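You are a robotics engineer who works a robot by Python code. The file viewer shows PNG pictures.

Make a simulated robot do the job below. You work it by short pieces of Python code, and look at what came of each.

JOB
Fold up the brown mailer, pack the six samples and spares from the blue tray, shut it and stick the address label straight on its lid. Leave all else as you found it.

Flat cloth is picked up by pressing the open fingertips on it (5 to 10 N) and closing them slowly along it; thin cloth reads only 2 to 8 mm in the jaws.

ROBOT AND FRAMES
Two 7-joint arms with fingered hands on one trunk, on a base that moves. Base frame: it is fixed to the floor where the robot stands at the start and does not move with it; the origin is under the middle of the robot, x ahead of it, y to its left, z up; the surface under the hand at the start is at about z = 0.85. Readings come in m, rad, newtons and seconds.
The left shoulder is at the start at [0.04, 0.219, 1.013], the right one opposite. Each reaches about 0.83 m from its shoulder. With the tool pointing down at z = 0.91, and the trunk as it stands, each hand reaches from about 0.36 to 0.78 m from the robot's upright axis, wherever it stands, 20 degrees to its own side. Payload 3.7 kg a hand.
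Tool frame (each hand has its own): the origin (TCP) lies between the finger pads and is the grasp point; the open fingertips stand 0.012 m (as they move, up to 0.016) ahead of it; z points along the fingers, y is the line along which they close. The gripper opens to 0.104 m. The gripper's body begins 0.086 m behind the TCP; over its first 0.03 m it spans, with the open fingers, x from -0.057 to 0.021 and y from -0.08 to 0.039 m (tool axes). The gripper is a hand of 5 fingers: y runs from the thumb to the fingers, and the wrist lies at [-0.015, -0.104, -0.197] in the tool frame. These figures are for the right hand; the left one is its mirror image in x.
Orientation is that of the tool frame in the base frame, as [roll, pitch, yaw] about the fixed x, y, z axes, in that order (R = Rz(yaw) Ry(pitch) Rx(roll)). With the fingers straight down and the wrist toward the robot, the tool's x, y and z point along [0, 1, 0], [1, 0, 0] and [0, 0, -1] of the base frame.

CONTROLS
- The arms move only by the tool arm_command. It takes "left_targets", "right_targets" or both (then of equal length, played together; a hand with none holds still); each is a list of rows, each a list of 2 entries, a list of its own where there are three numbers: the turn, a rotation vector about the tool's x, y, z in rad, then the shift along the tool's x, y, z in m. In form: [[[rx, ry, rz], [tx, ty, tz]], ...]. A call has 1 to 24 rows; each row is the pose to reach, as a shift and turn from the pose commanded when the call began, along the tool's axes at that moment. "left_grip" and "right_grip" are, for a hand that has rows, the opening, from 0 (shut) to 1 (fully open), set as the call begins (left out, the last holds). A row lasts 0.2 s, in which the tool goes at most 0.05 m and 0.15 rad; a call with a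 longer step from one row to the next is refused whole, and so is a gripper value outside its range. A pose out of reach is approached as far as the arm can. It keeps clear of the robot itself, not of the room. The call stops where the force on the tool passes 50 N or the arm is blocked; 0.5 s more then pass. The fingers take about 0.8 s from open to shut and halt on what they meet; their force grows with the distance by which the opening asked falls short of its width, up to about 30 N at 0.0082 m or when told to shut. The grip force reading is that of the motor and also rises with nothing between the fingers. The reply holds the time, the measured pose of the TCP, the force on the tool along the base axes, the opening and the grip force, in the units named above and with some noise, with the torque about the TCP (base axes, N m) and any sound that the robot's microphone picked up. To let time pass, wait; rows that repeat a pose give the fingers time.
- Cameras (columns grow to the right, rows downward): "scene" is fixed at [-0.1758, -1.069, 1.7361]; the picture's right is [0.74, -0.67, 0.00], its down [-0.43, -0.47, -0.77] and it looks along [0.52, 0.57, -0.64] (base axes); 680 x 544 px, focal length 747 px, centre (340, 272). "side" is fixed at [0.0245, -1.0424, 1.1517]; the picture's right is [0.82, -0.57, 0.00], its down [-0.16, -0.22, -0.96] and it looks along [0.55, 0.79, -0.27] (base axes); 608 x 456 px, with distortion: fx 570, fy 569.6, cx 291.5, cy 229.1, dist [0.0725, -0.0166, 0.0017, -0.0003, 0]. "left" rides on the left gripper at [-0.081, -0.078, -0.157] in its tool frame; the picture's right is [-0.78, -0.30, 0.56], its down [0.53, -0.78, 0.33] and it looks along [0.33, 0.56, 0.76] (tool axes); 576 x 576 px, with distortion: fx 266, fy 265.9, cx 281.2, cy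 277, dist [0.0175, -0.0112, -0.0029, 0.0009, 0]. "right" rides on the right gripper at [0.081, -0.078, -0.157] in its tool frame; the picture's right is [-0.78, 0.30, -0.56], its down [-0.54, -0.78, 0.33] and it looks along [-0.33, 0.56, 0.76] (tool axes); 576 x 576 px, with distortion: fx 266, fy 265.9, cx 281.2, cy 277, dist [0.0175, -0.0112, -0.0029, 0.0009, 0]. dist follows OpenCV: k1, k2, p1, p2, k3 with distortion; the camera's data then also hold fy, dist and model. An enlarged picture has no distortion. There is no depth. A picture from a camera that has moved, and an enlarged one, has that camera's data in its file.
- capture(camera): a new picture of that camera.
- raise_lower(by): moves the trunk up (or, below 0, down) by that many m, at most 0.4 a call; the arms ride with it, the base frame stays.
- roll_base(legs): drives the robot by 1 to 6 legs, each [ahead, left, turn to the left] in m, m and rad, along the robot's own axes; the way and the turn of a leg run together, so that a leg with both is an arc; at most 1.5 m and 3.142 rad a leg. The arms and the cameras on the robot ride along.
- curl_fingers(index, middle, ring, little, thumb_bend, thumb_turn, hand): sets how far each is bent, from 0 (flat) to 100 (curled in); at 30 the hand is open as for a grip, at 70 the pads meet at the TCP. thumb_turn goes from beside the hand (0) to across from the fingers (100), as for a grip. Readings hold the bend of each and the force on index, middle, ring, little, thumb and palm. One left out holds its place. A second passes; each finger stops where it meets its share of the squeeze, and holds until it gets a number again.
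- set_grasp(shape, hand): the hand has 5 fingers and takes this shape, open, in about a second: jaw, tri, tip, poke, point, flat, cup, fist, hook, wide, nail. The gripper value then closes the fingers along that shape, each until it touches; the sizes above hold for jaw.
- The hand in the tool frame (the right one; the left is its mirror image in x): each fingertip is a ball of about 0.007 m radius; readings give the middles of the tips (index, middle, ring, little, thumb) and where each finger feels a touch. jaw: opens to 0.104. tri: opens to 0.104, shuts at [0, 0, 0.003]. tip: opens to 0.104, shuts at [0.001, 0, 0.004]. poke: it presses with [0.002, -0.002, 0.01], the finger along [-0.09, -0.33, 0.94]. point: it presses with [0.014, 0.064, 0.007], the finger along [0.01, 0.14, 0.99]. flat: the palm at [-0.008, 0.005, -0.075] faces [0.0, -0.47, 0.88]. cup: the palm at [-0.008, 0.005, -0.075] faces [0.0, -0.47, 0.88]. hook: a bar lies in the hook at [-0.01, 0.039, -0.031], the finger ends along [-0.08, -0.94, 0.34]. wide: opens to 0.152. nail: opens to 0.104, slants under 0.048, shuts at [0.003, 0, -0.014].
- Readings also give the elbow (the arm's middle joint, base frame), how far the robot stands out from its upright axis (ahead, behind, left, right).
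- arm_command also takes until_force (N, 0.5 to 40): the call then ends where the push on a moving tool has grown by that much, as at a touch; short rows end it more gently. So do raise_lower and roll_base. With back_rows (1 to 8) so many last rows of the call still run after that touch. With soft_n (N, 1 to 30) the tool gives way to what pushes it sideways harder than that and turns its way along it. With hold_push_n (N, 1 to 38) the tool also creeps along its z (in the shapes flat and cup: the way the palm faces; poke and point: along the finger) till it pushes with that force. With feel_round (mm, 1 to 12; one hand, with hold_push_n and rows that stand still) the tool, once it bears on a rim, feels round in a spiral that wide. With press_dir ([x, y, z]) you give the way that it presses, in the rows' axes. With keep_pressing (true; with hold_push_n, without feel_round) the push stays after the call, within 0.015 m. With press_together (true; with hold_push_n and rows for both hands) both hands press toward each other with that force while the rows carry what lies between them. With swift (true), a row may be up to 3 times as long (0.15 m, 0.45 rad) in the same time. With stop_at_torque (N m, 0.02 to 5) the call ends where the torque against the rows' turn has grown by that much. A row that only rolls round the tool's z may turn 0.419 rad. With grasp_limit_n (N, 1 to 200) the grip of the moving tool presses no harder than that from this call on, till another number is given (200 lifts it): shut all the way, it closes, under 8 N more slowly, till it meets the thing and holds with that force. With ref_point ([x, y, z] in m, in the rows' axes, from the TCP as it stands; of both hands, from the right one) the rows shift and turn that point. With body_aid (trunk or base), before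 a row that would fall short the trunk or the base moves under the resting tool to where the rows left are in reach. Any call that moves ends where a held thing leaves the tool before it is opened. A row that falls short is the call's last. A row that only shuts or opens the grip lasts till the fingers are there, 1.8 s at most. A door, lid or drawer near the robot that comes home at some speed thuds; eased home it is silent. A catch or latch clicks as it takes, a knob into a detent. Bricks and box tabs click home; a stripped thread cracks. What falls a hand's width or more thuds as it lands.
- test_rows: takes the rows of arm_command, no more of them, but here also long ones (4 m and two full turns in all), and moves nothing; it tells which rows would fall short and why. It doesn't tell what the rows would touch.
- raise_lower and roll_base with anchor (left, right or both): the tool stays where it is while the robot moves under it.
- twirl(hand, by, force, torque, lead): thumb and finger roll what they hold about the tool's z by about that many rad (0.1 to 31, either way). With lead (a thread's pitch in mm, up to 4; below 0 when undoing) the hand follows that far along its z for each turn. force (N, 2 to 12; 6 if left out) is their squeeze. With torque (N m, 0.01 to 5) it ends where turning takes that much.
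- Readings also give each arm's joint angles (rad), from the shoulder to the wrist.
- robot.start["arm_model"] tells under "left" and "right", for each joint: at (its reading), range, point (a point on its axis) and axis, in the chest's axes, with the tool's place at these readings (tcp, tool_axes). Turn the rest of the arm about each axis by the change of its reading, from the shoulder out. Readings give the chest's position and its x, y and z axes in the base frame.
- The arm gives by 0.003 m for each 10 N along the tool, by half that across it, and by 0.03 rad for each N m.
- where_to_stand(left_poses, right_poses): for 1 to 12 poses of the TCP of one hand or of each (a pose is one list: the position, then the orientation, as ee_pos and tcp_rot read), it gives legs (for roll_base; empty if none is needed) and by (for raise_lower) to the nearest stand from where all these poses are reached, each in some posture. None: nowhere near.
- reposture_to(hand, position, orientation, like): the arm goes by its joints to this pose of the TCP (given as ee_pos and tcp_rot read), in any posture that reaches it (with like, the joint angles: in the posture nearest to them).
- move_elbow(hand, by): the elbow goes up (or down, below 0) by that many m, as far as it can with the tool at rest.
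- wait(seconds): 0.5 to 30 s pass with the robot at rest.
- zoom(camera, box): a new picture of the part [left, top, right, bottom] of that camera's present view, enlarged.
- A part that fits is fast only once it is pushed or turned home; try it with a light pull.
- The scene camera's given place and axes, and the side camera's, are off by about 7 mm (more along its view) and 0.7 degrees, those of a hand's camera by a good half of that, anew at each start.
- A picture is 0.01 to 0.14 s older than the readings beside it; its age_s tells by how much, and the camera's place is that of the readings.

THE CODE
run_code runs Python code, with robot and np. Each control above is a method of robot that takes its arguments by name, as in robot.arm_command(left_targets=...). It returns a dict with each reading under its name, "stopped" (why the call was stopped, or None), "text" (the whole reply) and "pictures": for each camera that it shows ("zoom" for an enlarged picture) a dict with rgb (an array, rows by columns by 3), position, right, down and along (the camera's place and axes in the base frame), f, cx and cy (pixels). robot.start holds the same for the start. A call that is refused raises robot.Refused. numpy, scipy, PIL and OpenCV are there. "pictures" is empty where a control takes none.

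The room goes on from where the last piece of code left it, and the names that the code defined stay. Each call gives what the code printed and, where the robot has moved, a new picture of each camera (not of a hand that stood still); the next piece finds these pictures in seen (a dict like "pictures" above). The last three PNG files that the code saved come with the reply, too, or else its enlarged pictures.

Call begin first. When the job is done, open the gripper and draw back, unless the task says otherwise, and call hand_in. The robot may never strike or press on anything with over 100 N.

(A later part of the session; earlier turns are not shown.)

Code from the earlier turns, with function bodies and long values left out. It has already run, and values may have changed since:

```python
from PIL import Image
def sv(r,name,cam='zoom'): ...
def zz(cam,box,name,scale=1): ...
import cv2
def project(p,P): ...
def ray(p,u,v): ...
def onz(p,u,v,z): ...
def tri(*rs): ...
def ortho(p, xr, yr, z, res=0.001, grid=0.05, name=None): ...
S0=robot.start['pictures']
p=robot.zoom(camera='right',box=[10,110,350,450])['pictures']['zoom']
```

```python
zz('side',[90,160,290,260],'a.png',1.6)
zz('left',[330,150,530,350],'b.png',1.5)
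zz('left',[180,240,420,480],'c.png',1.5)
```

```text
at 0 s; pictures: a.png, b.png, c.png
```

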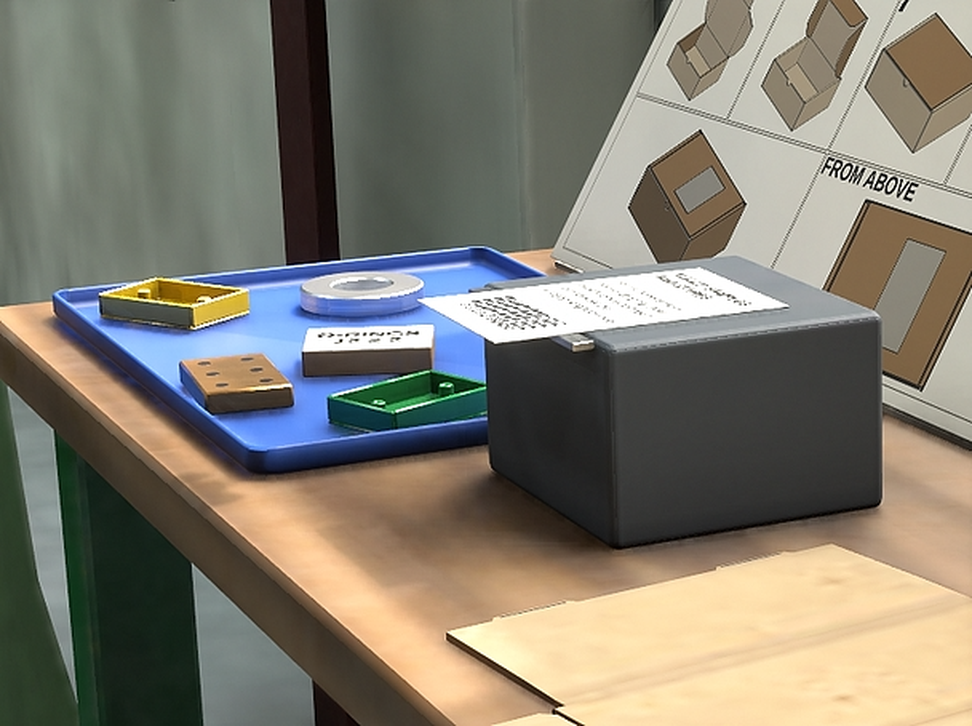

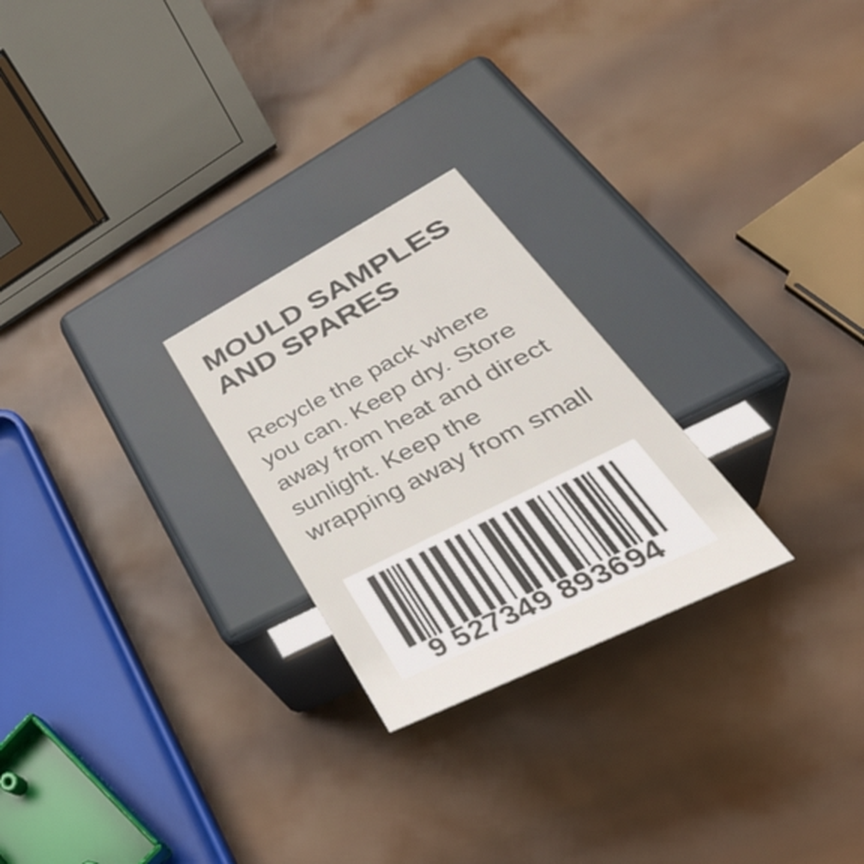

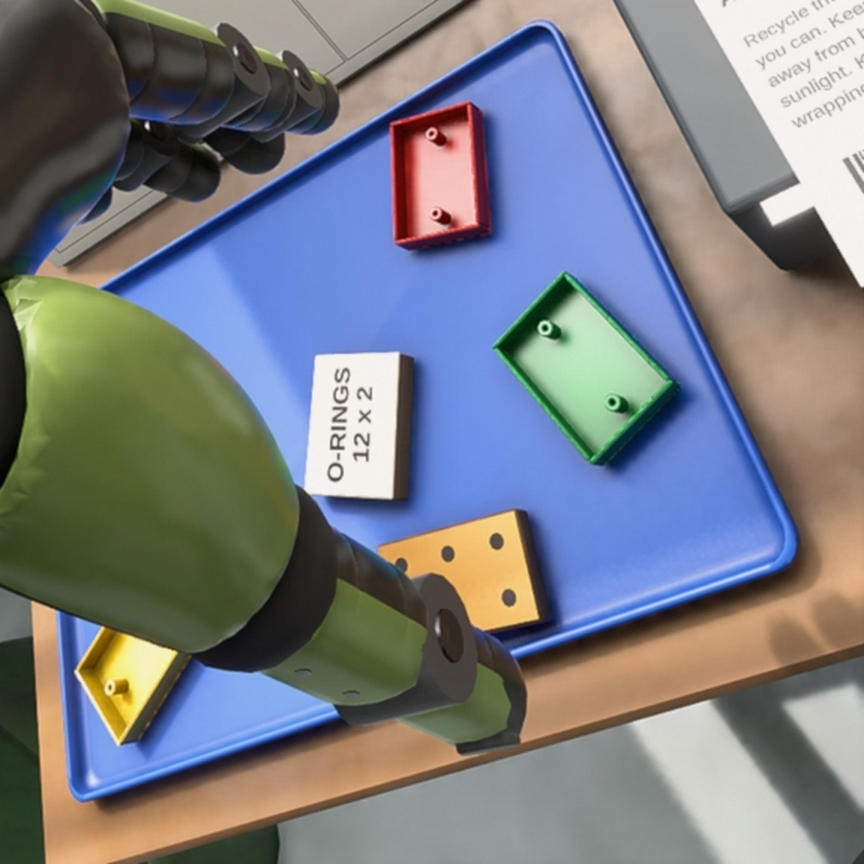

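```python
lib = r'''
import numpy as np, cv2, time
from PIL import Image
from scipy.spatial.transform import Rotation as Rot, Slerp
np.set_printoptions(precision=4,suppress=True,linewidth=160)
A=lambda *a: np.array(a if len(a)>1 else a[0],float)
def unit(v): v=np.asarray(v,float); return v/np.linalg.norm(v)
def RV(axis,deg): return Rot.from_rotvec(unit(axis)*np.radians(deg)).as_matrix()
X_,Y_,Z_=np.eye(3)
RDOWN=np.array([[0,1,0],[1,0,0],[0,0,-1.]]).T
LAST={}
CMD={}
def upd(r):
    for k,v in r.items():
        if k!='pictures': LAST[k]=v
    return r
def meas(h): return np.array(LAST[h+'_ee_pos']),Rot.from_euler('xyz',LAST[h+'_tcp_rot']).as_matrix()
def angle(Ra,Rb): return np.linalg.norm(Rot.from_matrix(Ra.T@Rb).as_rotvec())
def cur(h):
    p,R=meas(h)
    if h in CMD:
        pc,Rc=CMD[h]
        if np.linalg.norm(pc-p)<0.0035 and angle(R,Rc)<0.025: return pc,Rc
    return p,R
def tips(h):
    p,R=meas(h); return p+np.array(LAST[h+'_fingertips'])@R.T
def rpy(R): return Rot.from_matrix(R).as_euler('xyz').tolist()
def interp(a,b,n,ref=None):
    ref=np.zeros(3) if ref is None else np.asarray(ref)
    (p0,R0),(p1,R1)=a,b
    w=Rot.from_matrix(R0.T@R1).as_rotvec(); q0=p0+R0@ref; q1=p1+R1@ref; out=[]
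    for i in range(1,n+1):
        t=i/n; R=R0@Rot.from_rotvec(w*t).as_matrix(); out.append((q0+(q1-q0)*t-R@ref,R))
    return out
def dense(start,wps,step=0.03,rstep=0.12,ref=None):
    out=[];a=start
    for b in wps:
        b=(np.asarray(b[0],float),b[1])
        n=max(1,int(np.ceil(max(np.linalg.norm(b[0]-a[0])/step,angle(a[1],b[1])/rstep)-1e-6)))
        out+=interp(a,b,n,ref);a=b
    return out
def rows_of(base,poses):
    p0,R0=base
    return [[Rot.from_matrix(R0.T@R).as_rotvec().tolist(),(R0.T@(p-p0)).tolist()] for p,R in poses]
def show(h):
    p,R=meas(h)
    print(h,'p',p,'rpy',np.degrees(LAST[h+'_tcp_rot']).round(1),'F',LAST[h+'_ft_force'],'gap',LAST[h+'_finger_gap'],'ff',LAST[h+'_finger forces'],'q',np.round(LAST[h+'_joint angles'],2))
def extra(r):
    out=[]
    for l in r['text'].split('\n'):
        k=l.split(':')[0]
        if k in r or l.startswith('at ') and 'pictures' in l: continue
        out.append(l)
    return ' | '.join(out)
def play(paths,grip=None,quiet=False,chunk=24,**kw):
    """paths: {hand:[(p,R),...]} already dense"""
    n=max(len(v) for v in paths.values())
    paths={h:list(v)+[v[-1]]*(n-len(v)) for h,v in paths.items()}
    for i in range(0,n,chunk):
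        args=dict(kw)
        for h,v in paths.items():
            args[h+'_targets']=rows_of(cur(h),v[i:i+chunk])
            if grip and h in grip and i==0: args[h+'_grip']=grip[h]
        r=upd(robot.arm_command(**args))
        for h,v in paths.items():
            if r['stopped'] or 'hold_push_n' in kw or 'soft_n' in kw: CMD.pop(h,None)
            else: CMD[h]=v[min(i+chunk,n)-1]
        e=extra(r)
        if (e or r['stopped']) and not quiet: print('  >>',r['stopped'],e)
        if r['stopped']: break
        bad=False
        for h,v in paths.items():
            t=v[min(i+chunk,n)-1]; p,R=meas(h)
            if 'hold_push_n' not in kw and 'soft_n' not in kw and (np.linalg.norm(t[0]-p)>0.008 or angle(t[1],R)>0.06):
                print('  >> SHORT',h,t[0]-p,round(angle(t[1],R),3)); bad=True
        if bad: r['stopped']='short'; break
    return r
def go(h,*wps,step=0.03,rstep=0.12,ref=None,grip=None,**kw):
    return play({h:dense(cur(h),wps,step,rstep,ref)},grip=None if grip is None else {h:grip},**kw)
def rel(h,d,step=0.02,**kw):
    p,R=cur(h); return go(h,(p+A(d),R),step=step,**kw)
def go2(wl,wr,step=0.03,rstep=0.12,**kw):
    return play({'left':dense(cur('left'),wl,step,rstep),'right':dense(cur('right'),wr,step,rstep)},**kw)
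def hold(h,n=3,grip=None,**kw):
    return play({h:[cur(h)]*n},grip=None if grip is None else {h:grip},**kw)
def test(h,*wps,step=0.06,rstep=0.3):
    P=dense(cur(h),wps,step,rstep)
    if len(P)>24: P=[(np.asarray(w[0],float),w[1]) for w in wps]
    r=robot.test_rows(**{h+'_targets':rows_of(cur(h),P)}); return r['text']
def shape(h,s): return upd(robot.set_grasp(shape=s,hand=h))
def curl(h,**k): return upd(robot.curl_fingers(hand=h,**k))
def wait(s=0.5): return upd(robot.wait(seconds=s))
def repo(h,p,R,like=None):
    k={} if like is None else {'like':list(map(float,like))}
    r=upd(robot.reposture_to(hand=h,position=list(map(float,p)),orientation=rpy(R),**k)); CMD.pop(h,None)
    e=extra(r)
    if e or r['stopped']: print('  >>',r['stopped'],e)
    return r
def cap(cam): return robot.capture(camera=cam)['pictures'][cam]
def zz(cam,box,name=None,scale=1):
    p=robot.zoom(camera=cam,box=[int(b) for b in box])['pictures']['zoom']
    if name:
        im=Image.fromarray(p['rgb'])
        if scale!=1: im=im.resize((int(im.width*scale),int(im.height*scale)),Image.LANCZOS)
        im.save(name)
    return p
def zat(cam,P,size,name=None,scale=1):
    """zoom at world point P with view width size (m)"""
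    p=cap(cam); u,v=project(p,P); d=(A(P)-p['position'])@p['along']; H,W=p['rgb'].shape[:2]
    w=min(W,size/d*p['f']); hh=w*H/W
    l=np.clip(u-w/2,0,W-w); t=np.clip(v-hh/2,0,H-hh)
    return zz(cam,[l,t,l+w,t+hh],name,scale)
'''
import inspect
open('lib.py','w').write(lib)
exec(lib)
upd(robot.start)
pr=S0['right'];pl=S0['left'];ps=S0['scene']
print('table right corner',onz(pr,395,483,0.85),onz(pr,400,350,0.85))
print('crate',onz(pr,232,500,0.3),onz(pr,352,555,0.3),onz(pr,232,500,0.5),onz(pr,200,572,0.0))
print('right leg foot',onz(pr,222,420,0.0))
print('left leg foot',onz(ps,178,428,0.0))
print('base front',[onz(pl,u,v,0.3) for u,v in [(450,442),(500,435),(560,455),(412,490)]])
print('base front',[onz(ps,u,v,0.3) for u,v in [(140,435),(175,465),(195,530)]])
print('shelf',[onz(ps,u,v,0.2) for u,v in [(183,368),(335,543)]])
print(robot.where_to_stand(left_poses=[[0.45,-0.5,0.87]+rpy(RDOWN)],right_poses=[[0.45,-0.6,0.87]+rpy(RDOWN)])['text'])
```

```text
table right corner [ 0.2934 -0.9942  0.85  ] [ 0.5825 -0.989   0.85  ]
crate [ 0.1215 -0.9531  0.3   ] [ 0.0662 -1.5225  0.3   ] [ 0.1481 -0.8415  0.5   ] [-0.1439 -1.0851  0.    ]
right leg foot [ 0.3363 -0.9468  0.    ]
left leg foot [0.4005 0.2637 0.    ]
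base front [array([0.271 , 0.0134, 0.3   ]), array([ 0.2538, -0.0954,  0.3   ]), array([ 0.1885, -0.1743,  0.3   ]), array([0.2015, 0.1577, 0.3   ])]
base front [array([0.2226, 0.0765, 0.3   ]), array([ 0.2377, -0.0521,  0.3   ]), array([ 0.1792, -0.221 ,  0.3   ])]
shelf [array([0.4588, 0.2782, 0.2   ]), array([ 0.4175, -0.3995,  0.2   ])]
legs: [[0.075, -0.3, 0.0]]
by: 0.0
at 0 s; pictures: scene, side
```

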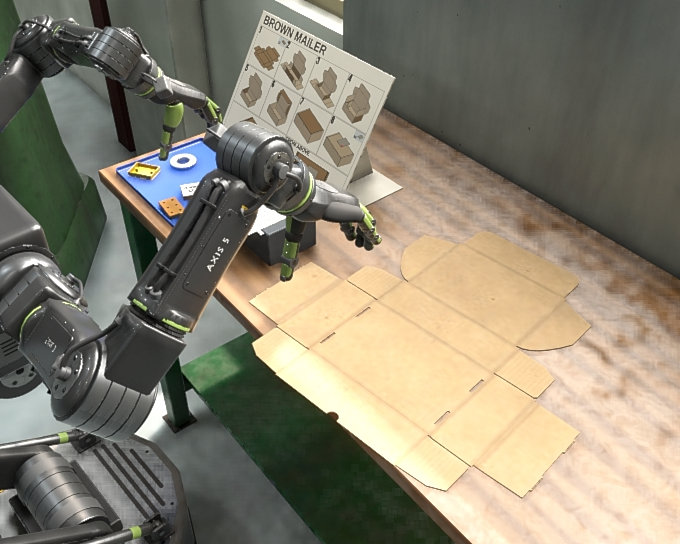

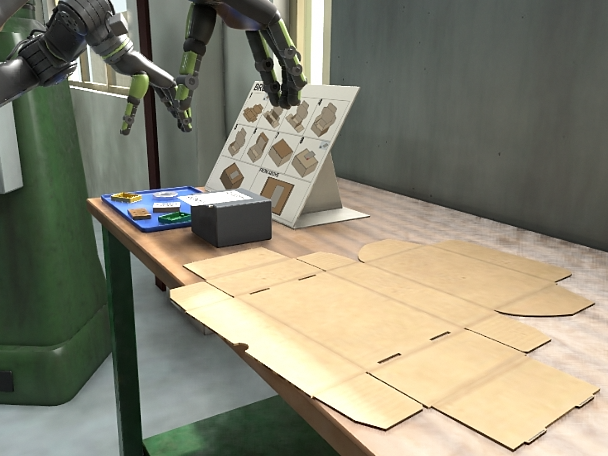

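```python
Rv=RV(Z_,-35)@RDOWN
print(test('right',(A(0.38,-0.58,0.97),Rv)))
r=go('right',(A(0.38,-0.58,0.97),Rv)); show('right')
SH={}
ims=[]
def snap(lbl):
    p,R=meas('right')
    z=zat('side',p+R@A(0,0,-0.05),0.30)
    im=z['rgb'].copy()
    for t in tips('right'):
        u,v=project(z,t); cv2.circle(im,(int(u),int(v)),3,(255,0,0),-1)
    u,v=project(z,p); cv2.drawMarker(im,(int(u),int(v)),(0,0,255),cv2.MARKER_CROSS,10,1)
    cv2.putText(im,lbl,(5,20),0,0.7,(255,255,0),2); ims.append(im)
    SH[lbl]=(np.array(LAST['right_fingertips']),LAST['right_bend'],z,(p,R)); print(lbl,LAST['right_bend'],np.array(LAST['right_fingertips']).tolist())
snap('jaw')
for s in ['flat','point','poke','hook','nail']:
    shape('right',s); snap(s)
hold('right',2,grip=0.4); snap('nail .4')
hold('right',2,grip=0.1); snap('nail .1')
Image.fromarray(np.vstack([np.hstack(ims[0:2]),np.hstack(ims[2:4])])).save('a.png')
Image.fromarray(np.vstack([np.hstack(ims[4:6]),np.hstack(ims[6:8])])).save('b.png')
```

```text
every row is in reach
right fingertips at the last pose, as now bent (base frame): [[0.431, -0.607, 0.968], [0.422, -0.621, 0.967], [0.412, -0.635, 0.971], [0.402, -0.646, 0.99], [0.331, -0.545, 0.969]]
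right p [ 0.3796 -0.5791  0.9713] rpy [-180.     0.    55.2] F [0.2, 0.1, -1.1] gap 0.1039 ff [0.1, 0.1, 0.0, 0.1, 0.0, 0.0] q [ 0.78  1.8  -0.42  1.74  1.4  -1.39  0.65]
jaw [30.0, 30.0, 30.0, 30.0, 30.0, 97.0] [[0.0061, 0.0579, 0.0025], [-0.0111, 0.0595, 0.0039], [-0.0278, 0.0593, 0.0005], [-0.043, 0.0573, -0.0196], [-0.0004, -0.059, 0.0018]]
flat [1.0, 1.0, 2.0, 4.0, 32.0, 7.0] [[0.0105, 0.0939, -0.0211], [-0.0114, 0.105, -0.0179], [-0.0343, 0.0955, -0.0203], [-0.0533, 0.0723, -0.0323], [0.0488, 0.0516, -0.0452]]
point [26.0, 99.0, 98.0, 96.0, 99.0, 60.0] [[0.0126, 0.0631, 0.0013], [-0.0087, -0.0069, -0.056], [-0.0253, -0.0103, -0.0595], [-0.0376, -0.0107, -0.0612], [0.018, 0.0343, -0.0277]]
poke [72.0, 92.0, 93.0, 93.0, 100.0, 86.0] [[0.0028, -0.0047, 0.0007], [-0.0087, -0.0024, -0.0448], [-0.0247, -0.0071, -0.0525], [-0.0374, -0.0091, -0.0563], [0.0161, 0.004, -0.0369]]
hook [58.0, 51.0, 54.0, 63.0, 78.0, 14.0] [[0.0081, 0.0332, -0.0159], [-0.0109, 0.0376, -0.0102], [-0.0281, 0.0338, -0.0133], [-0.0485, 0.0246, -0.028], [0.0491, 0.0493, -0.0422]]
nail [31.0, 90.0, 92.0, 93.0, 33.0, 90.0] [[0.0004, 0.0576, 0.0031], [-0.0094, -0.0025, -0.0427], [-0.0244, -0.0061, -0.0504], [-0.039, -0.0079, -0.0566], [0.0061, -0.056, 0.0031]]
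nail .4 [64.0, 93.0, 95.0, 96.0, 42.0, 100.0] [[0.0025, 0.0271, -0.0145], [-0.0088, -0.0043, -0.0473], [-0.0254, -0.0063, -0.0553], [-0.0369, -0.0093, -0.0622], [0.0027, -0.0289, -0.0148]]
nail .1 [74.0, 93.0, 95.0, 96.0, 50.0, 100.0] [[0.0032, 0.0123, -0.0136], [-0.0088, -0.0043, -0.0473], [-0.0249, -0.0066, -0.0557], [-0.0357, -0.0086, -0.0618], [0.0032, -0.0119, -0.0148]]
at 12 s; pictures: scene, right, side, a.png, b.png
```

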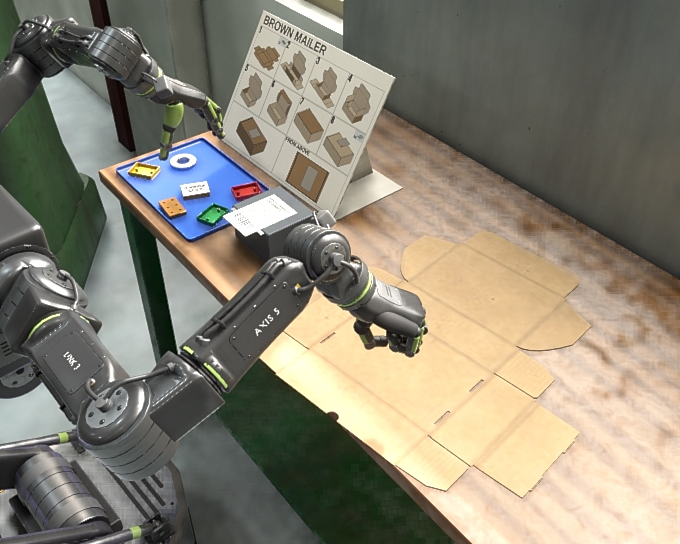

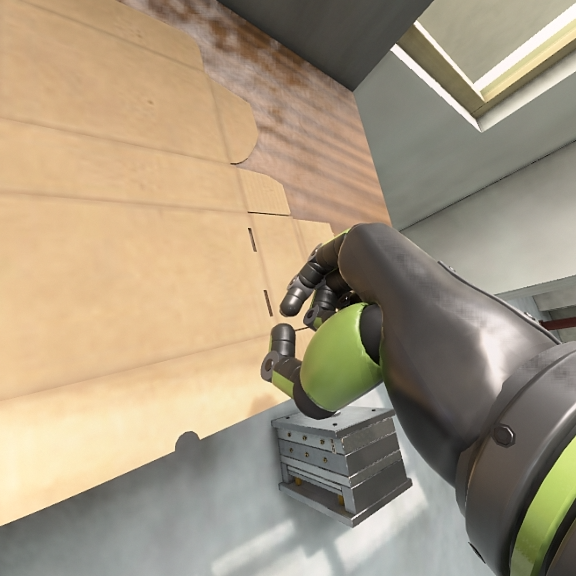

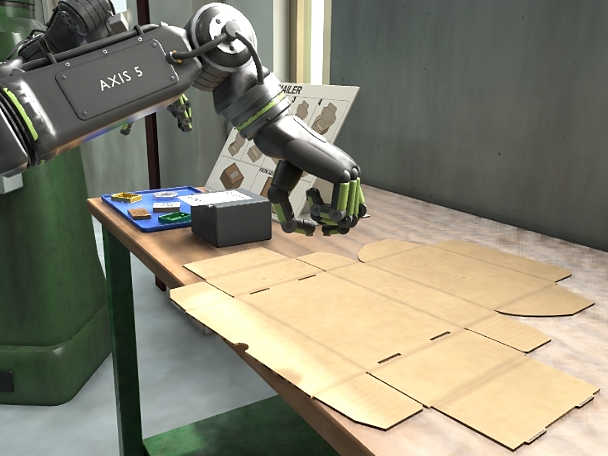

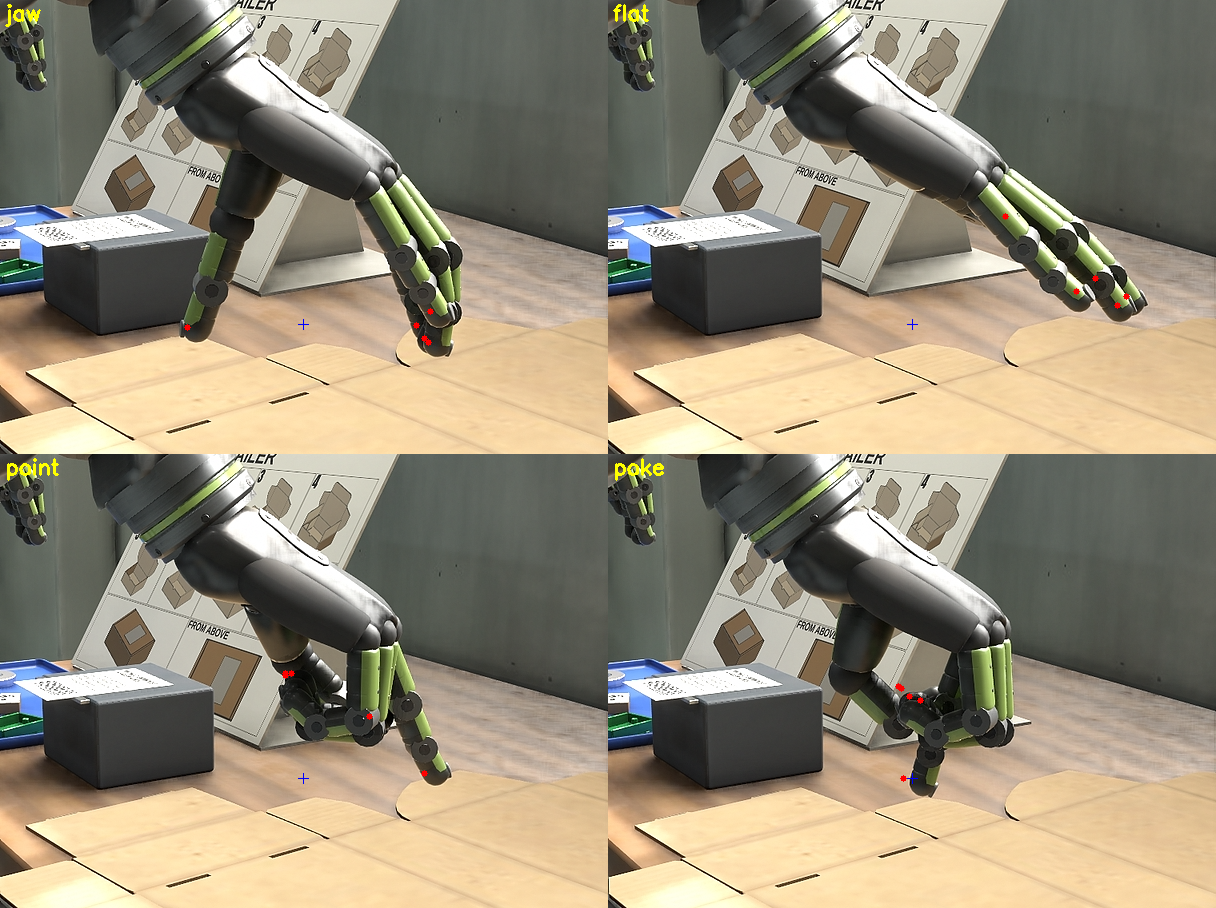

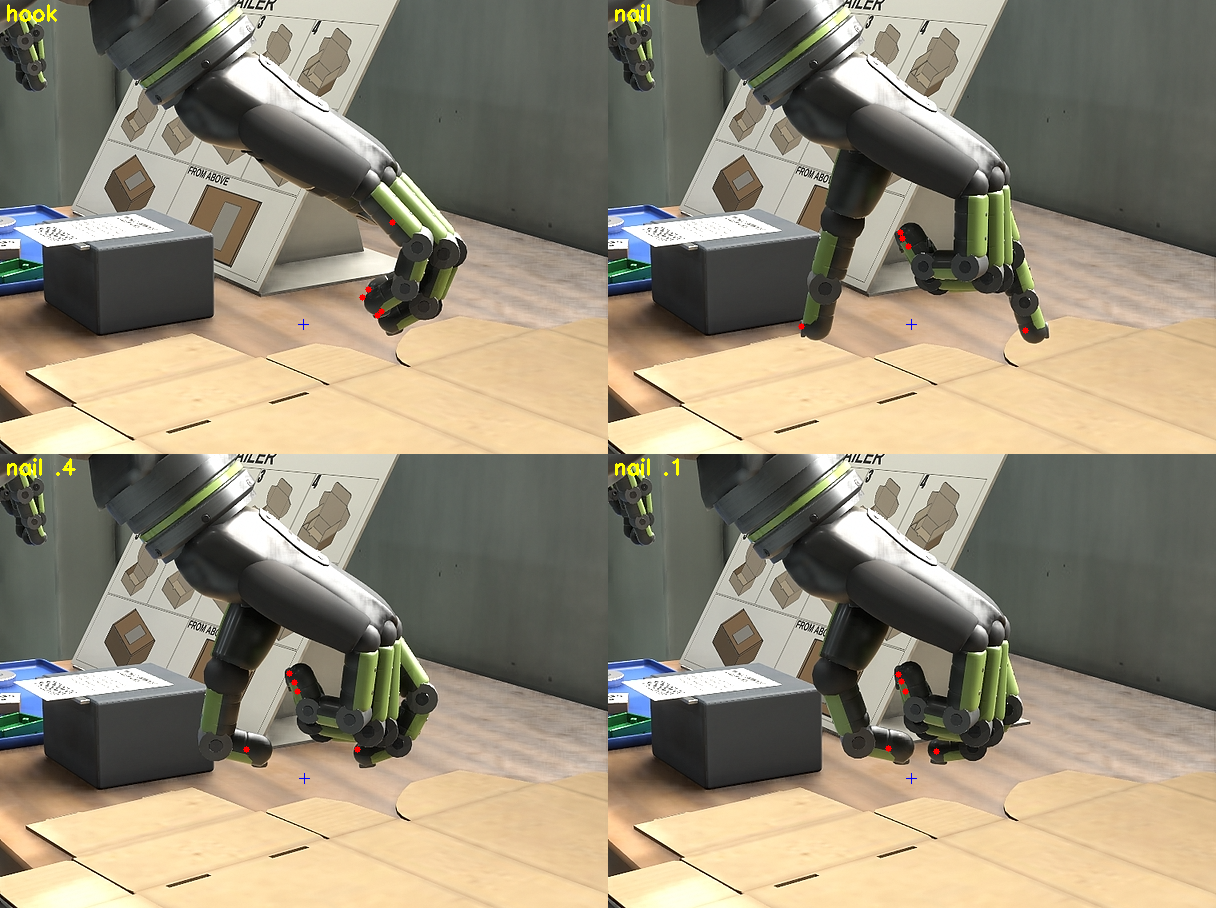

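```python
p,R=meas('right')
zat('side',p+R@A(0,0.005,-0.015),0.10,'a.png',1.6)
ims=[]
hold('right',2,grip=0.0); snap('nail 0')
shape('right','tip'); hold('right',2,grip=0.0); snap('tip 0')
shape('right','jaw'); hold('right',2,grip=0.0); snap('jaw 0')
hold('right',2,grip=0.3); snap('jaw .3')
shape('right','wide'); snap('wide')
shape('right','jaw')
for b in [0,15,50]:
    curl('right',index=b,middle=b,ring=b,little=b,thumb_bend=b); snap('curl %d'%b)
Image.fromarray(np.vstack([np.hstack(ims[0:2]),np.hstack(ims[2:4])])).save('b.png')
Image.fromarray(np.vstack([np.hstack(ims[4:6]),np.hstack(ims[6:8])])).save('c.png')
```

```text
nail 0 [77.0, 95.0, 97.0, 98.0, 51.0, 100.0] [[0.0035, 0.003, -0.0137], [-0.009, -0.0045, -0.0503], [-0.0251, -0.0068, -0.0582], [-0.0356, -0.0084, -0.0637], [0.0019, -0.006, -0.0146]]
tip 0 [70.0, 93.0, 95.0, 96.0, 71.0, 100.0] [[0.0018, 0.0052, 0.0047], [-0.0081, -0.0022, -0.0473], [-0.0247, -0.0071, -0.0559], [-0.037, -0.0078, -0.0621], [-0.0004, -0.0065, 0.003]]
jaw 0 [70.0, 71.0, 71.0, 71.0, 74.0, 100.0] [[0.0061, 0.0046, 0.0044], [-0.0067, 0.0018, 0.0032], [-0.0269, 0.0035, -0.0003], [-0.0429, 0.0066, -0.0122], [-0.0003, 0.0006, 0.0016]]
jaw .3 [58.0, 58.0, 58.0, 58.0, 57.0, 100.0] [[0.0062, 0.0214, 0.0037], [-0.0111, 0.0234, 0.0042], [-0.0267, 0.022, -0.0004], [-0.043, 0.024, -0.0121], [-0.0006, -0.0238, 0.003]]
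wide [15.0, 18.0, 14.0, 5.0, 2.0, 100.0] [[0.006, 0.0807, -0.0135], [-0.0111, 0.0794, -0.0109], [-0.0273, 0.0809, -0.0144], [-0.0477, 0.0731, -0.0319], [0.0001, -0.0817, -0.0138]]
curl 0 [13.0, 4.0, 0.0, 9.0, 2.0, 99.0] [[0.01, 0.0817, -0.0114], [-0.0094, 0.1008, -0.0168], [-0.033, 0.0978, -0.0235], [-0.0511, 0.0701, -0.0297], [-0.0013, -0.0778, -0.0079]]
curl 15 [15.0, 15.0, 14.0, 15.0, 14.0, 100.0] [[0.0087, 0.0803, -0.0087], [-0.0104, 0.0834, -0.0032], [-0.0299, 0.0813, -0.0089], [-0.0478, 0.067, -0.0257], [-0.0006, -0.0703, -0.0043]]
curl 50 [46.0, 48.0, 45.0, 47.0, 47.0, 98.0] [[0.0061, 0.0366, 0.0053], [-0.0113, 0.0356, 0.0047], [-0.0282, 0.0377, 0.0015], [-0.0427, 0.039, -0.0116], [0.0035, -0.0363, 0.0034]]
at 31 s; pictures: scene, right, side, a.png, b.png, c.png
```

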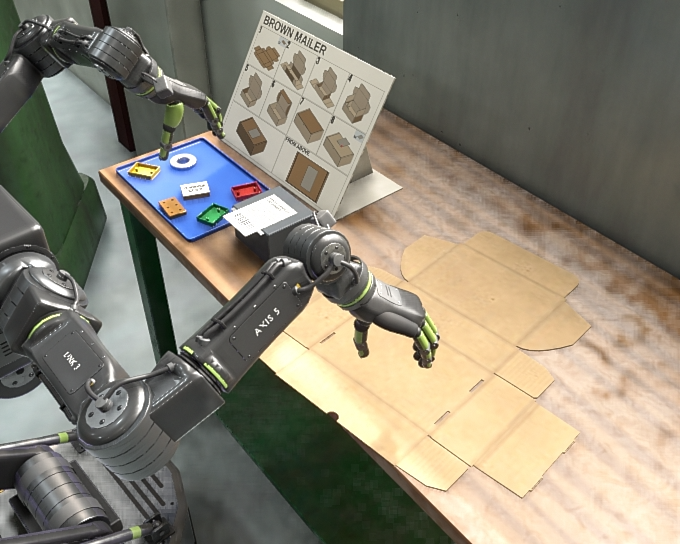

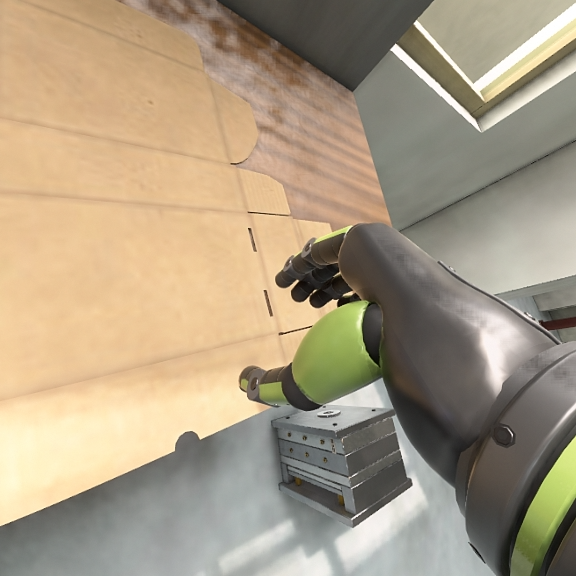

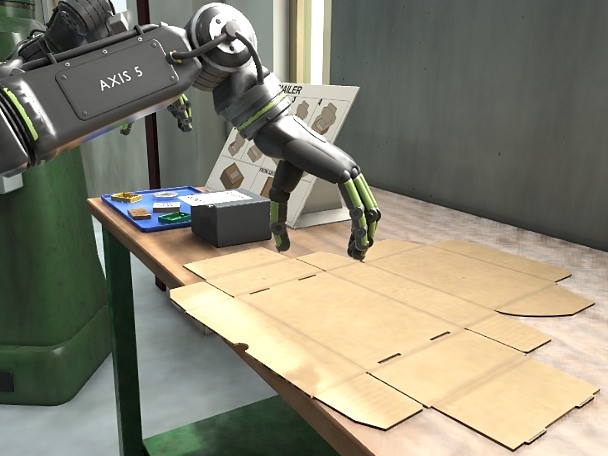

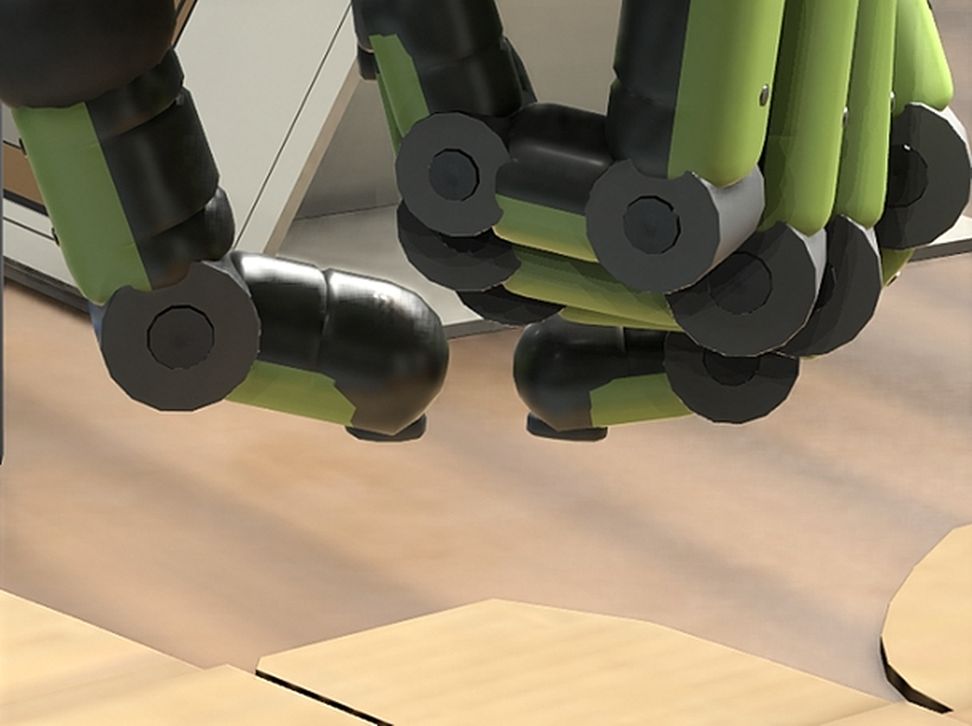

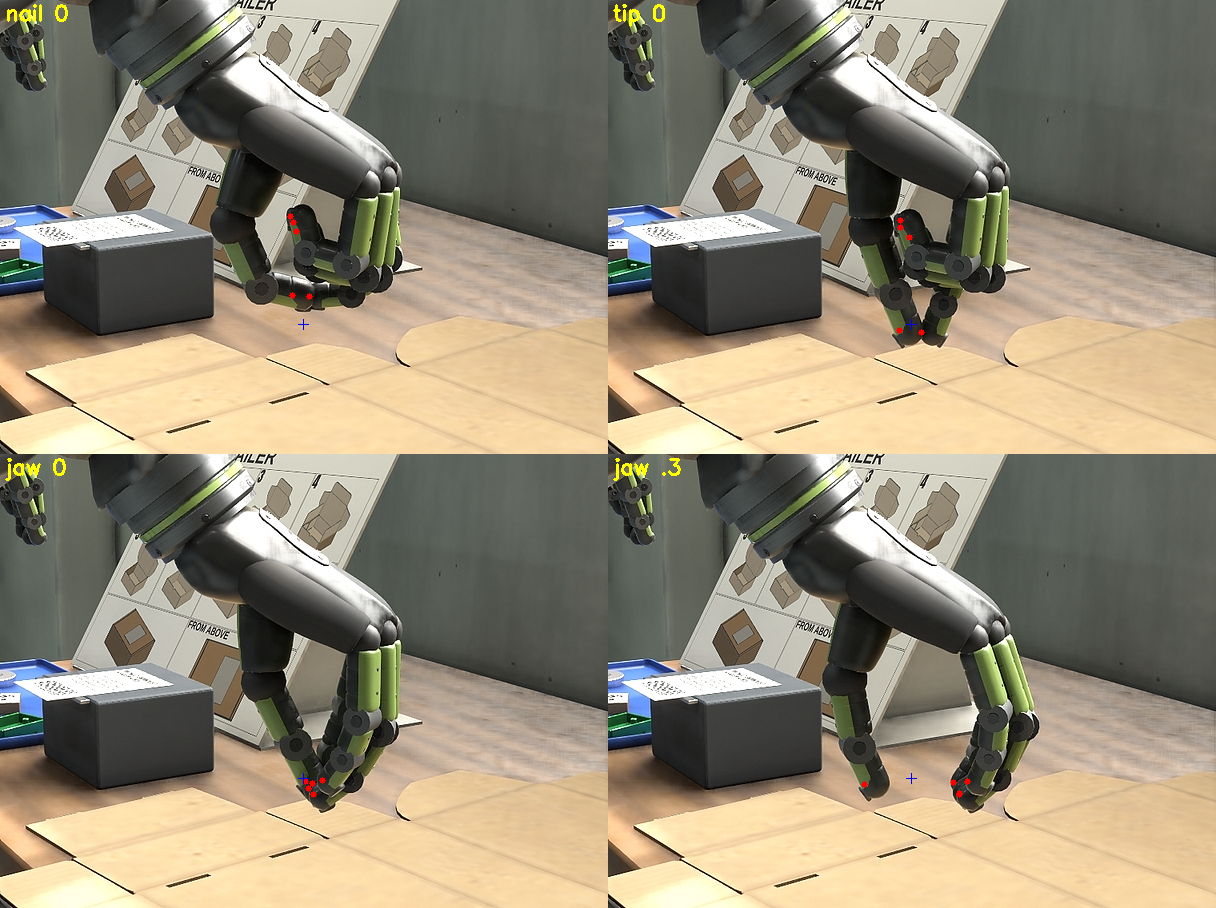

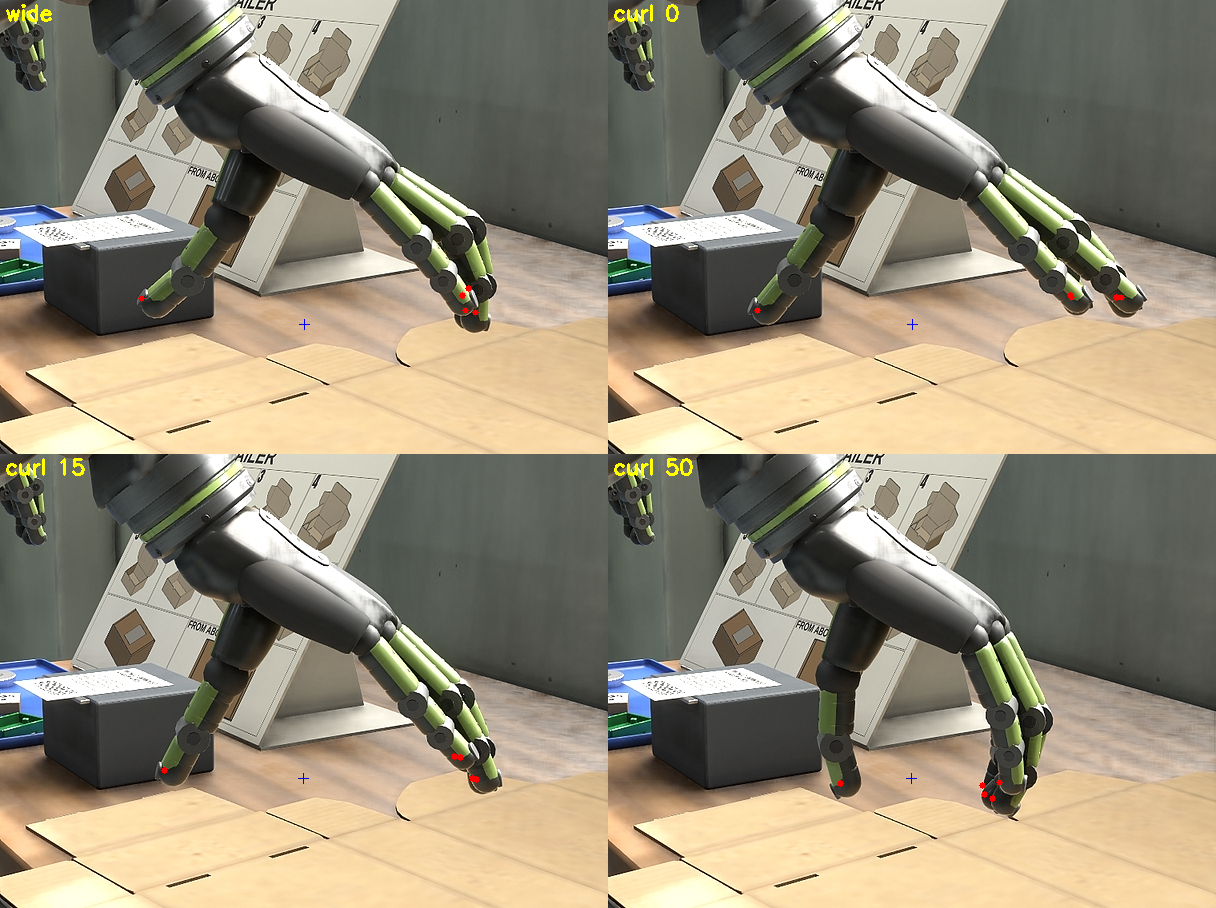

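```python
lib2=r'''
from scipy.optimize import least_squares
AM=robot.start['arm_model']
def chest():
    return np.array(LAST['chest position']),np.array(LAST['chest axes']).T
def fk(h,q,ch=None,full=False):
    m=AM[h]; R=np.eye(3); t=np.zeros(3); pts=[]
    for i in range(7):
        ax=unit(m['axis'][i]); pt=A(m['point'][i]); pts.append(R@pt+t)
        Ri=Rot.from_rotvec(ax*(q[i]-m['at'][i])).as_matrix()
        t=t+R@(pt-Ri@pt); R=R@Ri
    p=R@A(m['tcp'])+t; Rt=R@Rot.from_matrix(np.array(m['tool_axes']).T).as_matrix()
    cp,cR=ch if ch is not None else chest()
    if full: return cp+cR@p,cR@Rt,np.array([cp+cR@x for x in pts])
    return cp+cR@p,cR@Rt
def ik(h,p,R,q0=None,ch=None,w=0.002):
    q0=np.array(LAST[h+'_joint angles'] if q0 is None else q0); rg=np.array(AM[h]['range'])
    lo,hi=rg[:,0]+0.05,rg[:,1]-0.05
    def f(q):
        pp,RR=fk(h,q,ch); return np.r_[pp-p,0.2*Rot.from_matrix(R.T@RR).as_rotvec(),w*(q-q0)]
    s=least_squares(f,np.clip(q0,lo+1e-3,hi-1e-3),bounds=(lo,hi),max_nfev=60)
    return s.x,np.linalg.norm(s.fun[:6])
def HR(yaw=0,pitch=0,roll=0):
    """hand orientation: yaw = heading of thumb->fingers (deg, 0=+x); pitch>0 raises the fingers' direction forward from straight down; roll about that heading"""
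    return RV(Z_,yaw)@RV(X_,roll)@RV(Y_,-pitch)@RDOWN
def mir(h,v):
    v=np.array(v,float)
    if h=='left': v[...,0]*=-1
    return v
def at(P,R,t): return (A(P)-R@A(t),R)
'''
open('lib2.py','w').write(lib2); exec(lib2)
for h in ['left','right']:
    print(fk(h,LAST[h+'_joint angles'])[0],meas(h)[0])
shape('right','jaw')
r=upd(robot.raise_lower(by=0.15)); CMD.clear()
r=upd(robot.roll_base(legs=[[-0.06,0,0],[0,-0.52,0]])); CMD.clear()
print(r['text'])
```

```text
[ 0.4265 -0.0216  1.0409] [ 0.4257 -0.024   1.0394]
[ 0.3805 -0.5758  0.9722] [ 0.3797 -0.579   0.971 ]
t: 39.2
left_ee_pos: [0.3668, -0.5503, 1.1903]
left_tcp_rot: [-3.14, -0.001, 1.573]
left_ft_force: [0.1, -0.8, 0.9]
left_wrist_torque: [0.01, 0.02, 0.0]
left_finger_gap: 0.1037
left_gripper_force: 0.1
left_shape: jaw
left_bend: [30.0, 30.0, 30.0, 30.0, 30.0, 97.0]
left_finger forces: [0.0, 0.0, 0.1, 0.0, 0.1, 0.1]
left_fingertips: [[-0.0067, 0.0588, 0.0029], [0.0112, 0.0587, 0.0046], [0.0275, 0.06, -0.0004], [0.0439, 0.0568, -0.0188], [0.0003, -0.0593, 0.0021]]
left_joint angles: [2.033, 0.237, -1.325, 1.74, 1.426, -1.798, 1.464]
left_elbow: [0.2577, -0.2507, 1.3065]
right_ee_pos: [0.3208, -1.1039, 1.1198]
right_tcp_rot: [-3.139, -0.001, 0.964]
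right_ft_force: [0.1, 0.0, 0.7]
right_wrist_torque: [0.01, -0.02, -0.01]
right_finger_gap: 0.0973
right_gripper_force: 0.0
right_shape: jaw
right_bend: [33.0, 30.0, 30.0, 33.0, 33.0, 97.0]
right_finger forces: [0.1, 0.0, 0.1, 0.0, 0.1, 0.0]
right_fingertips: [[0.0061, 0.0537, 0.0037], [-0.0109, 0.0591, 0.0042], [-0.0276, 0.06, -0.0001], [-0.042, 0.0545, -0.0174], [-0.0001, -0.0605, 0.0024]]
right_joint angles: [0.771, 1.801, -0.422, 1.74, 1.407, -1.382, 0.654]
right_elbow: [-0.0527, -1.0531, 1.2235]
trunk travel left (down, up): [-0.401, 0.071]
robot x, y, heading: [-0.0597, -0.524, -0.002]
stands out: [0.502, 0.344, 0.331, 0.655]
chest position: [-0.0585, -0.5279, 1.1628]
chest axes: [[1.0, 0.0001, -0.0012], [-0.0001, 1.0, 0.003], [0.0012, -0.003, 1.0]]
at 39 s; pictures: scene, right, left, side
```

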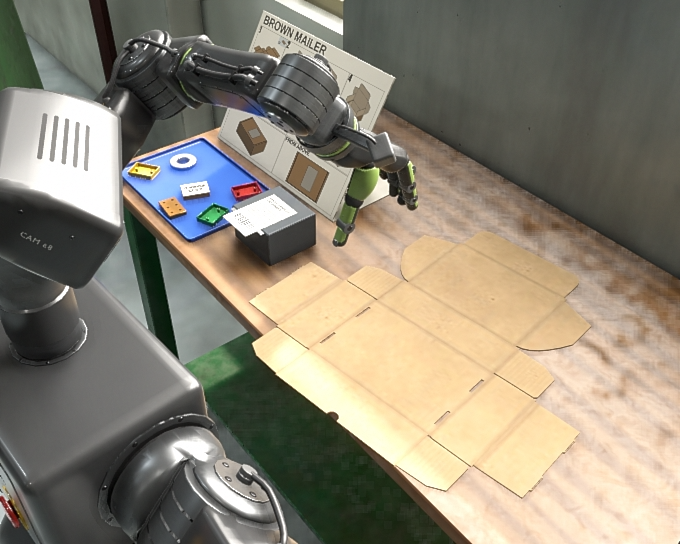

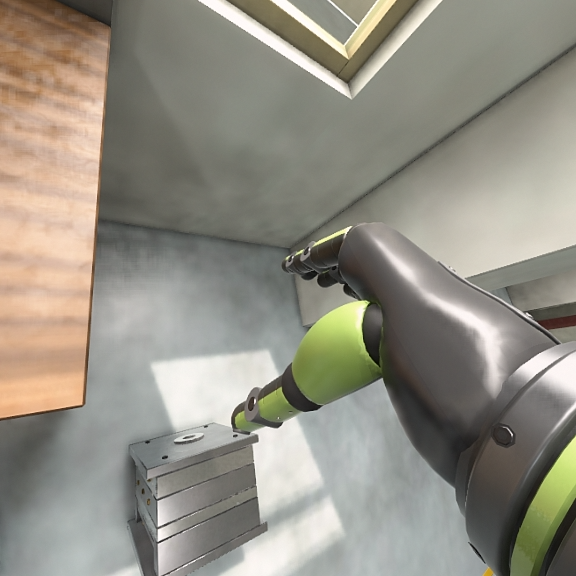

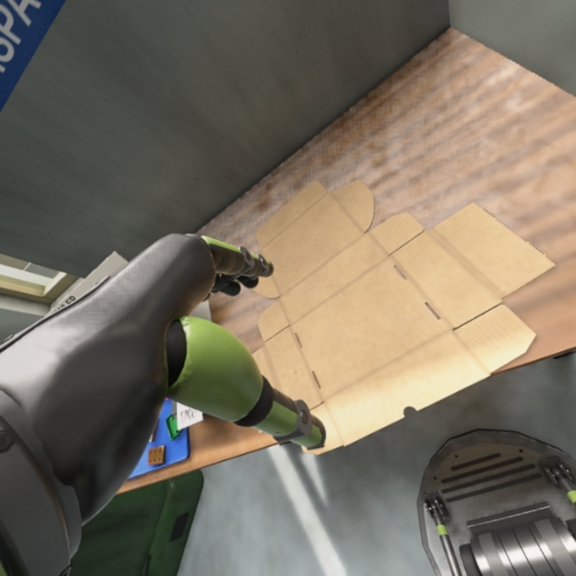

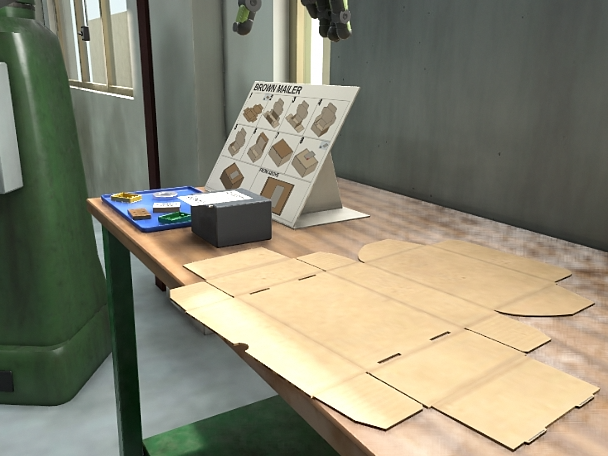

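```python
PARK={'left':(A(0.34,-0.24,1.12),HR(-20)),'right':(A(0.34,-0.84,1.12),HR(20))}
go('left',PARK['left'],step=0.04); go('right',PARK['right'],step=0.04,grip=1.0)
VW={'left':[],'right':[]}
def view(h):
    r=wait(0.5)
    c=robot.capture(camera=h); upd(c)
    p=c['pictures'][h]; VW[h].append((p,meas(h)))
for pos,R in [((0.45,-0.60,1.00),HR(0)),((0.50,-0.55,1.00),HR(60)),((0.50,-0.62,1.05),HR(30,-15)),((0.42,-0.70,1.0),HR(-20,0)),((0.48,-0.50,1.0),HR(90,0))]:
    t=test('right',(A(pos),R)).split('\n')[0]; print(t)
    if 'every row' in t:
        go('right',(A(pos),R),step=0.04); view('right'); show('right')
go('right',PARK['right'],step=0.04)
for pos,R in [((0.45,-0.45,1.00),HR(0)),((0.50,-0.50,1.00),HR(-60)),((0.50,-0.43,1.05),HR(-30,-15)),((0.42,-0.35,1.02),HR(20,0)),((0.48,-0.55,1.0),HR(-90,0))]:
    t=test('left',(A(pos),R)).split('\n')[0]; print(t)
    if 'every row' in t:
        go('left',(A(pos),R),step=0.04); view('left'); show('left')
go('left',PARK['left'],step=0.04)
o=[ortho(p,(0.25,0.85),(-0.85,-0.2),0.853,0.002,grid=0) for h in VW for p,_ in VW[h]]
while len(o)<12:o.append(o[0]*0)
Image.fromarray(np.vstack([np.hstack(o[i:i+4]) for i in (0,4,8)])).save('a.png')
```

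```text
every row is in reach
right p [ 0.4502 -0.5987  1.0003] rpy [-180.     0.3   89.9] F [0.1, 0.0, 0.2] gap 0.0973 ff [0.1, 0.1, 0.0, 0.0, 0.0, 0.0] q [ 1.21  0.44 -1.    1.9   0.72 -1.8   1.08]
every row is in reach
right p [ 0.5016 -0.551   0.9992] rpy [-179.9   -0.1  150. ] F [0.5, 0.1, 1.1] gap 0.0973 ff [0.0, 0.0, 0.0, 0.1, 0.0, 0.1] q [ 1.25  0.36 -0.93  1.41  1.27 -1.38 -0.17]
every row is in reach
right p [ 0.5013 -0.62    1.0502] rpy [-164.8   -0.2  120. ] F [0.8, 0.3, 0.0] gap 0.0973 ff [0.0, 0.0, 0.0, 0.0, 0.1, 0.0] q [ 1.46  0.38 -1.    1.34  1.2  -1.69  0.31]
every row is in reach
right p [ 0.4203 -0.7007  1.0004] rpy [-179.9   -0.1   70.1] F [0.1, 0.4, 0.0] gap 0.0973 ff [0.0, 0.0, 0.0, 0.0, 0.1, 0.0] q [ 1.31  0.74 -1.14  2.08  0.84 -1.86  1.44]
every row is in reach
right p [ 0.4811 -0.5002  0.9995] rpy [179.6  -0.1 179.8] F [0.3, 0.3, -0.1] gap 0.0973 ff [0.0, 0.0, 0.0, 0.0, 0.0, 0.0] q [ 1.37  0.23 -1.07  1.16  1.63 -1.4  -0.72]
every row is in reach
left p [ 0.4503 -0.4464  0.9998] rpy [179.7  -0.1  89.7] F [-0.6, 0.1, -0.4] gap 0.1037 ff [0.0, 0.0, 0.1, 0.1, 0.1, 0.1] q [ 1.58  0.57 -1.49  1.91  0.98 -1.5   1.34]
every row is in reach
left p [ 0.4987 -0.5029  1.0001] rpy [-179.8    0.4   30.1] F [0.3, -0.8, -0.1] gap 0.1037 ff [0.1, 0.0, 0.0, 0.0, 0.0, 0.0] q [ 1.52  0.47 -1.37  1.42  1.57 -1.09 -0.12]
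every row is in reach
left p [ 0.4993 -0.4308  1.0513] rpy [-164.8    0.    60.2] F [0.7, -0.2, -0.9] gap 0.1037 ff [0.1, 0.0, 0.0, 0.0, 0.0, 0.0] q [ 1.71  0.47 -1.46  1.36  1.52 -1.41  0.38]
every row is in reach
left p [ 0.4187 -0.3524  1.02  ] rpy [-179.5   -0.1  110.4] F [0.4, 0.5, -0.1] gap 0.1037 ff [0.1, 0.0, 0.0, 0.0, 0.1, 0.0] q [ 1.72  0.78 -1.57  2.08  1.07 -1.66  1.61]
every row is in reach
left p [ 0.4792 -0.5517  1.    ] rpy [180.    0.4   0.2] F [-0.2, -0.2, -0.3] gap 0.1037 ff [0.0, 0.0, 0.1, 0.0, 0.0, 0.1] q [ 1.52  0.28 -1.36  1.16  1.87 -1.23 -0.74]
at 82 s; pictures: scene, right, left, side, a.png
```

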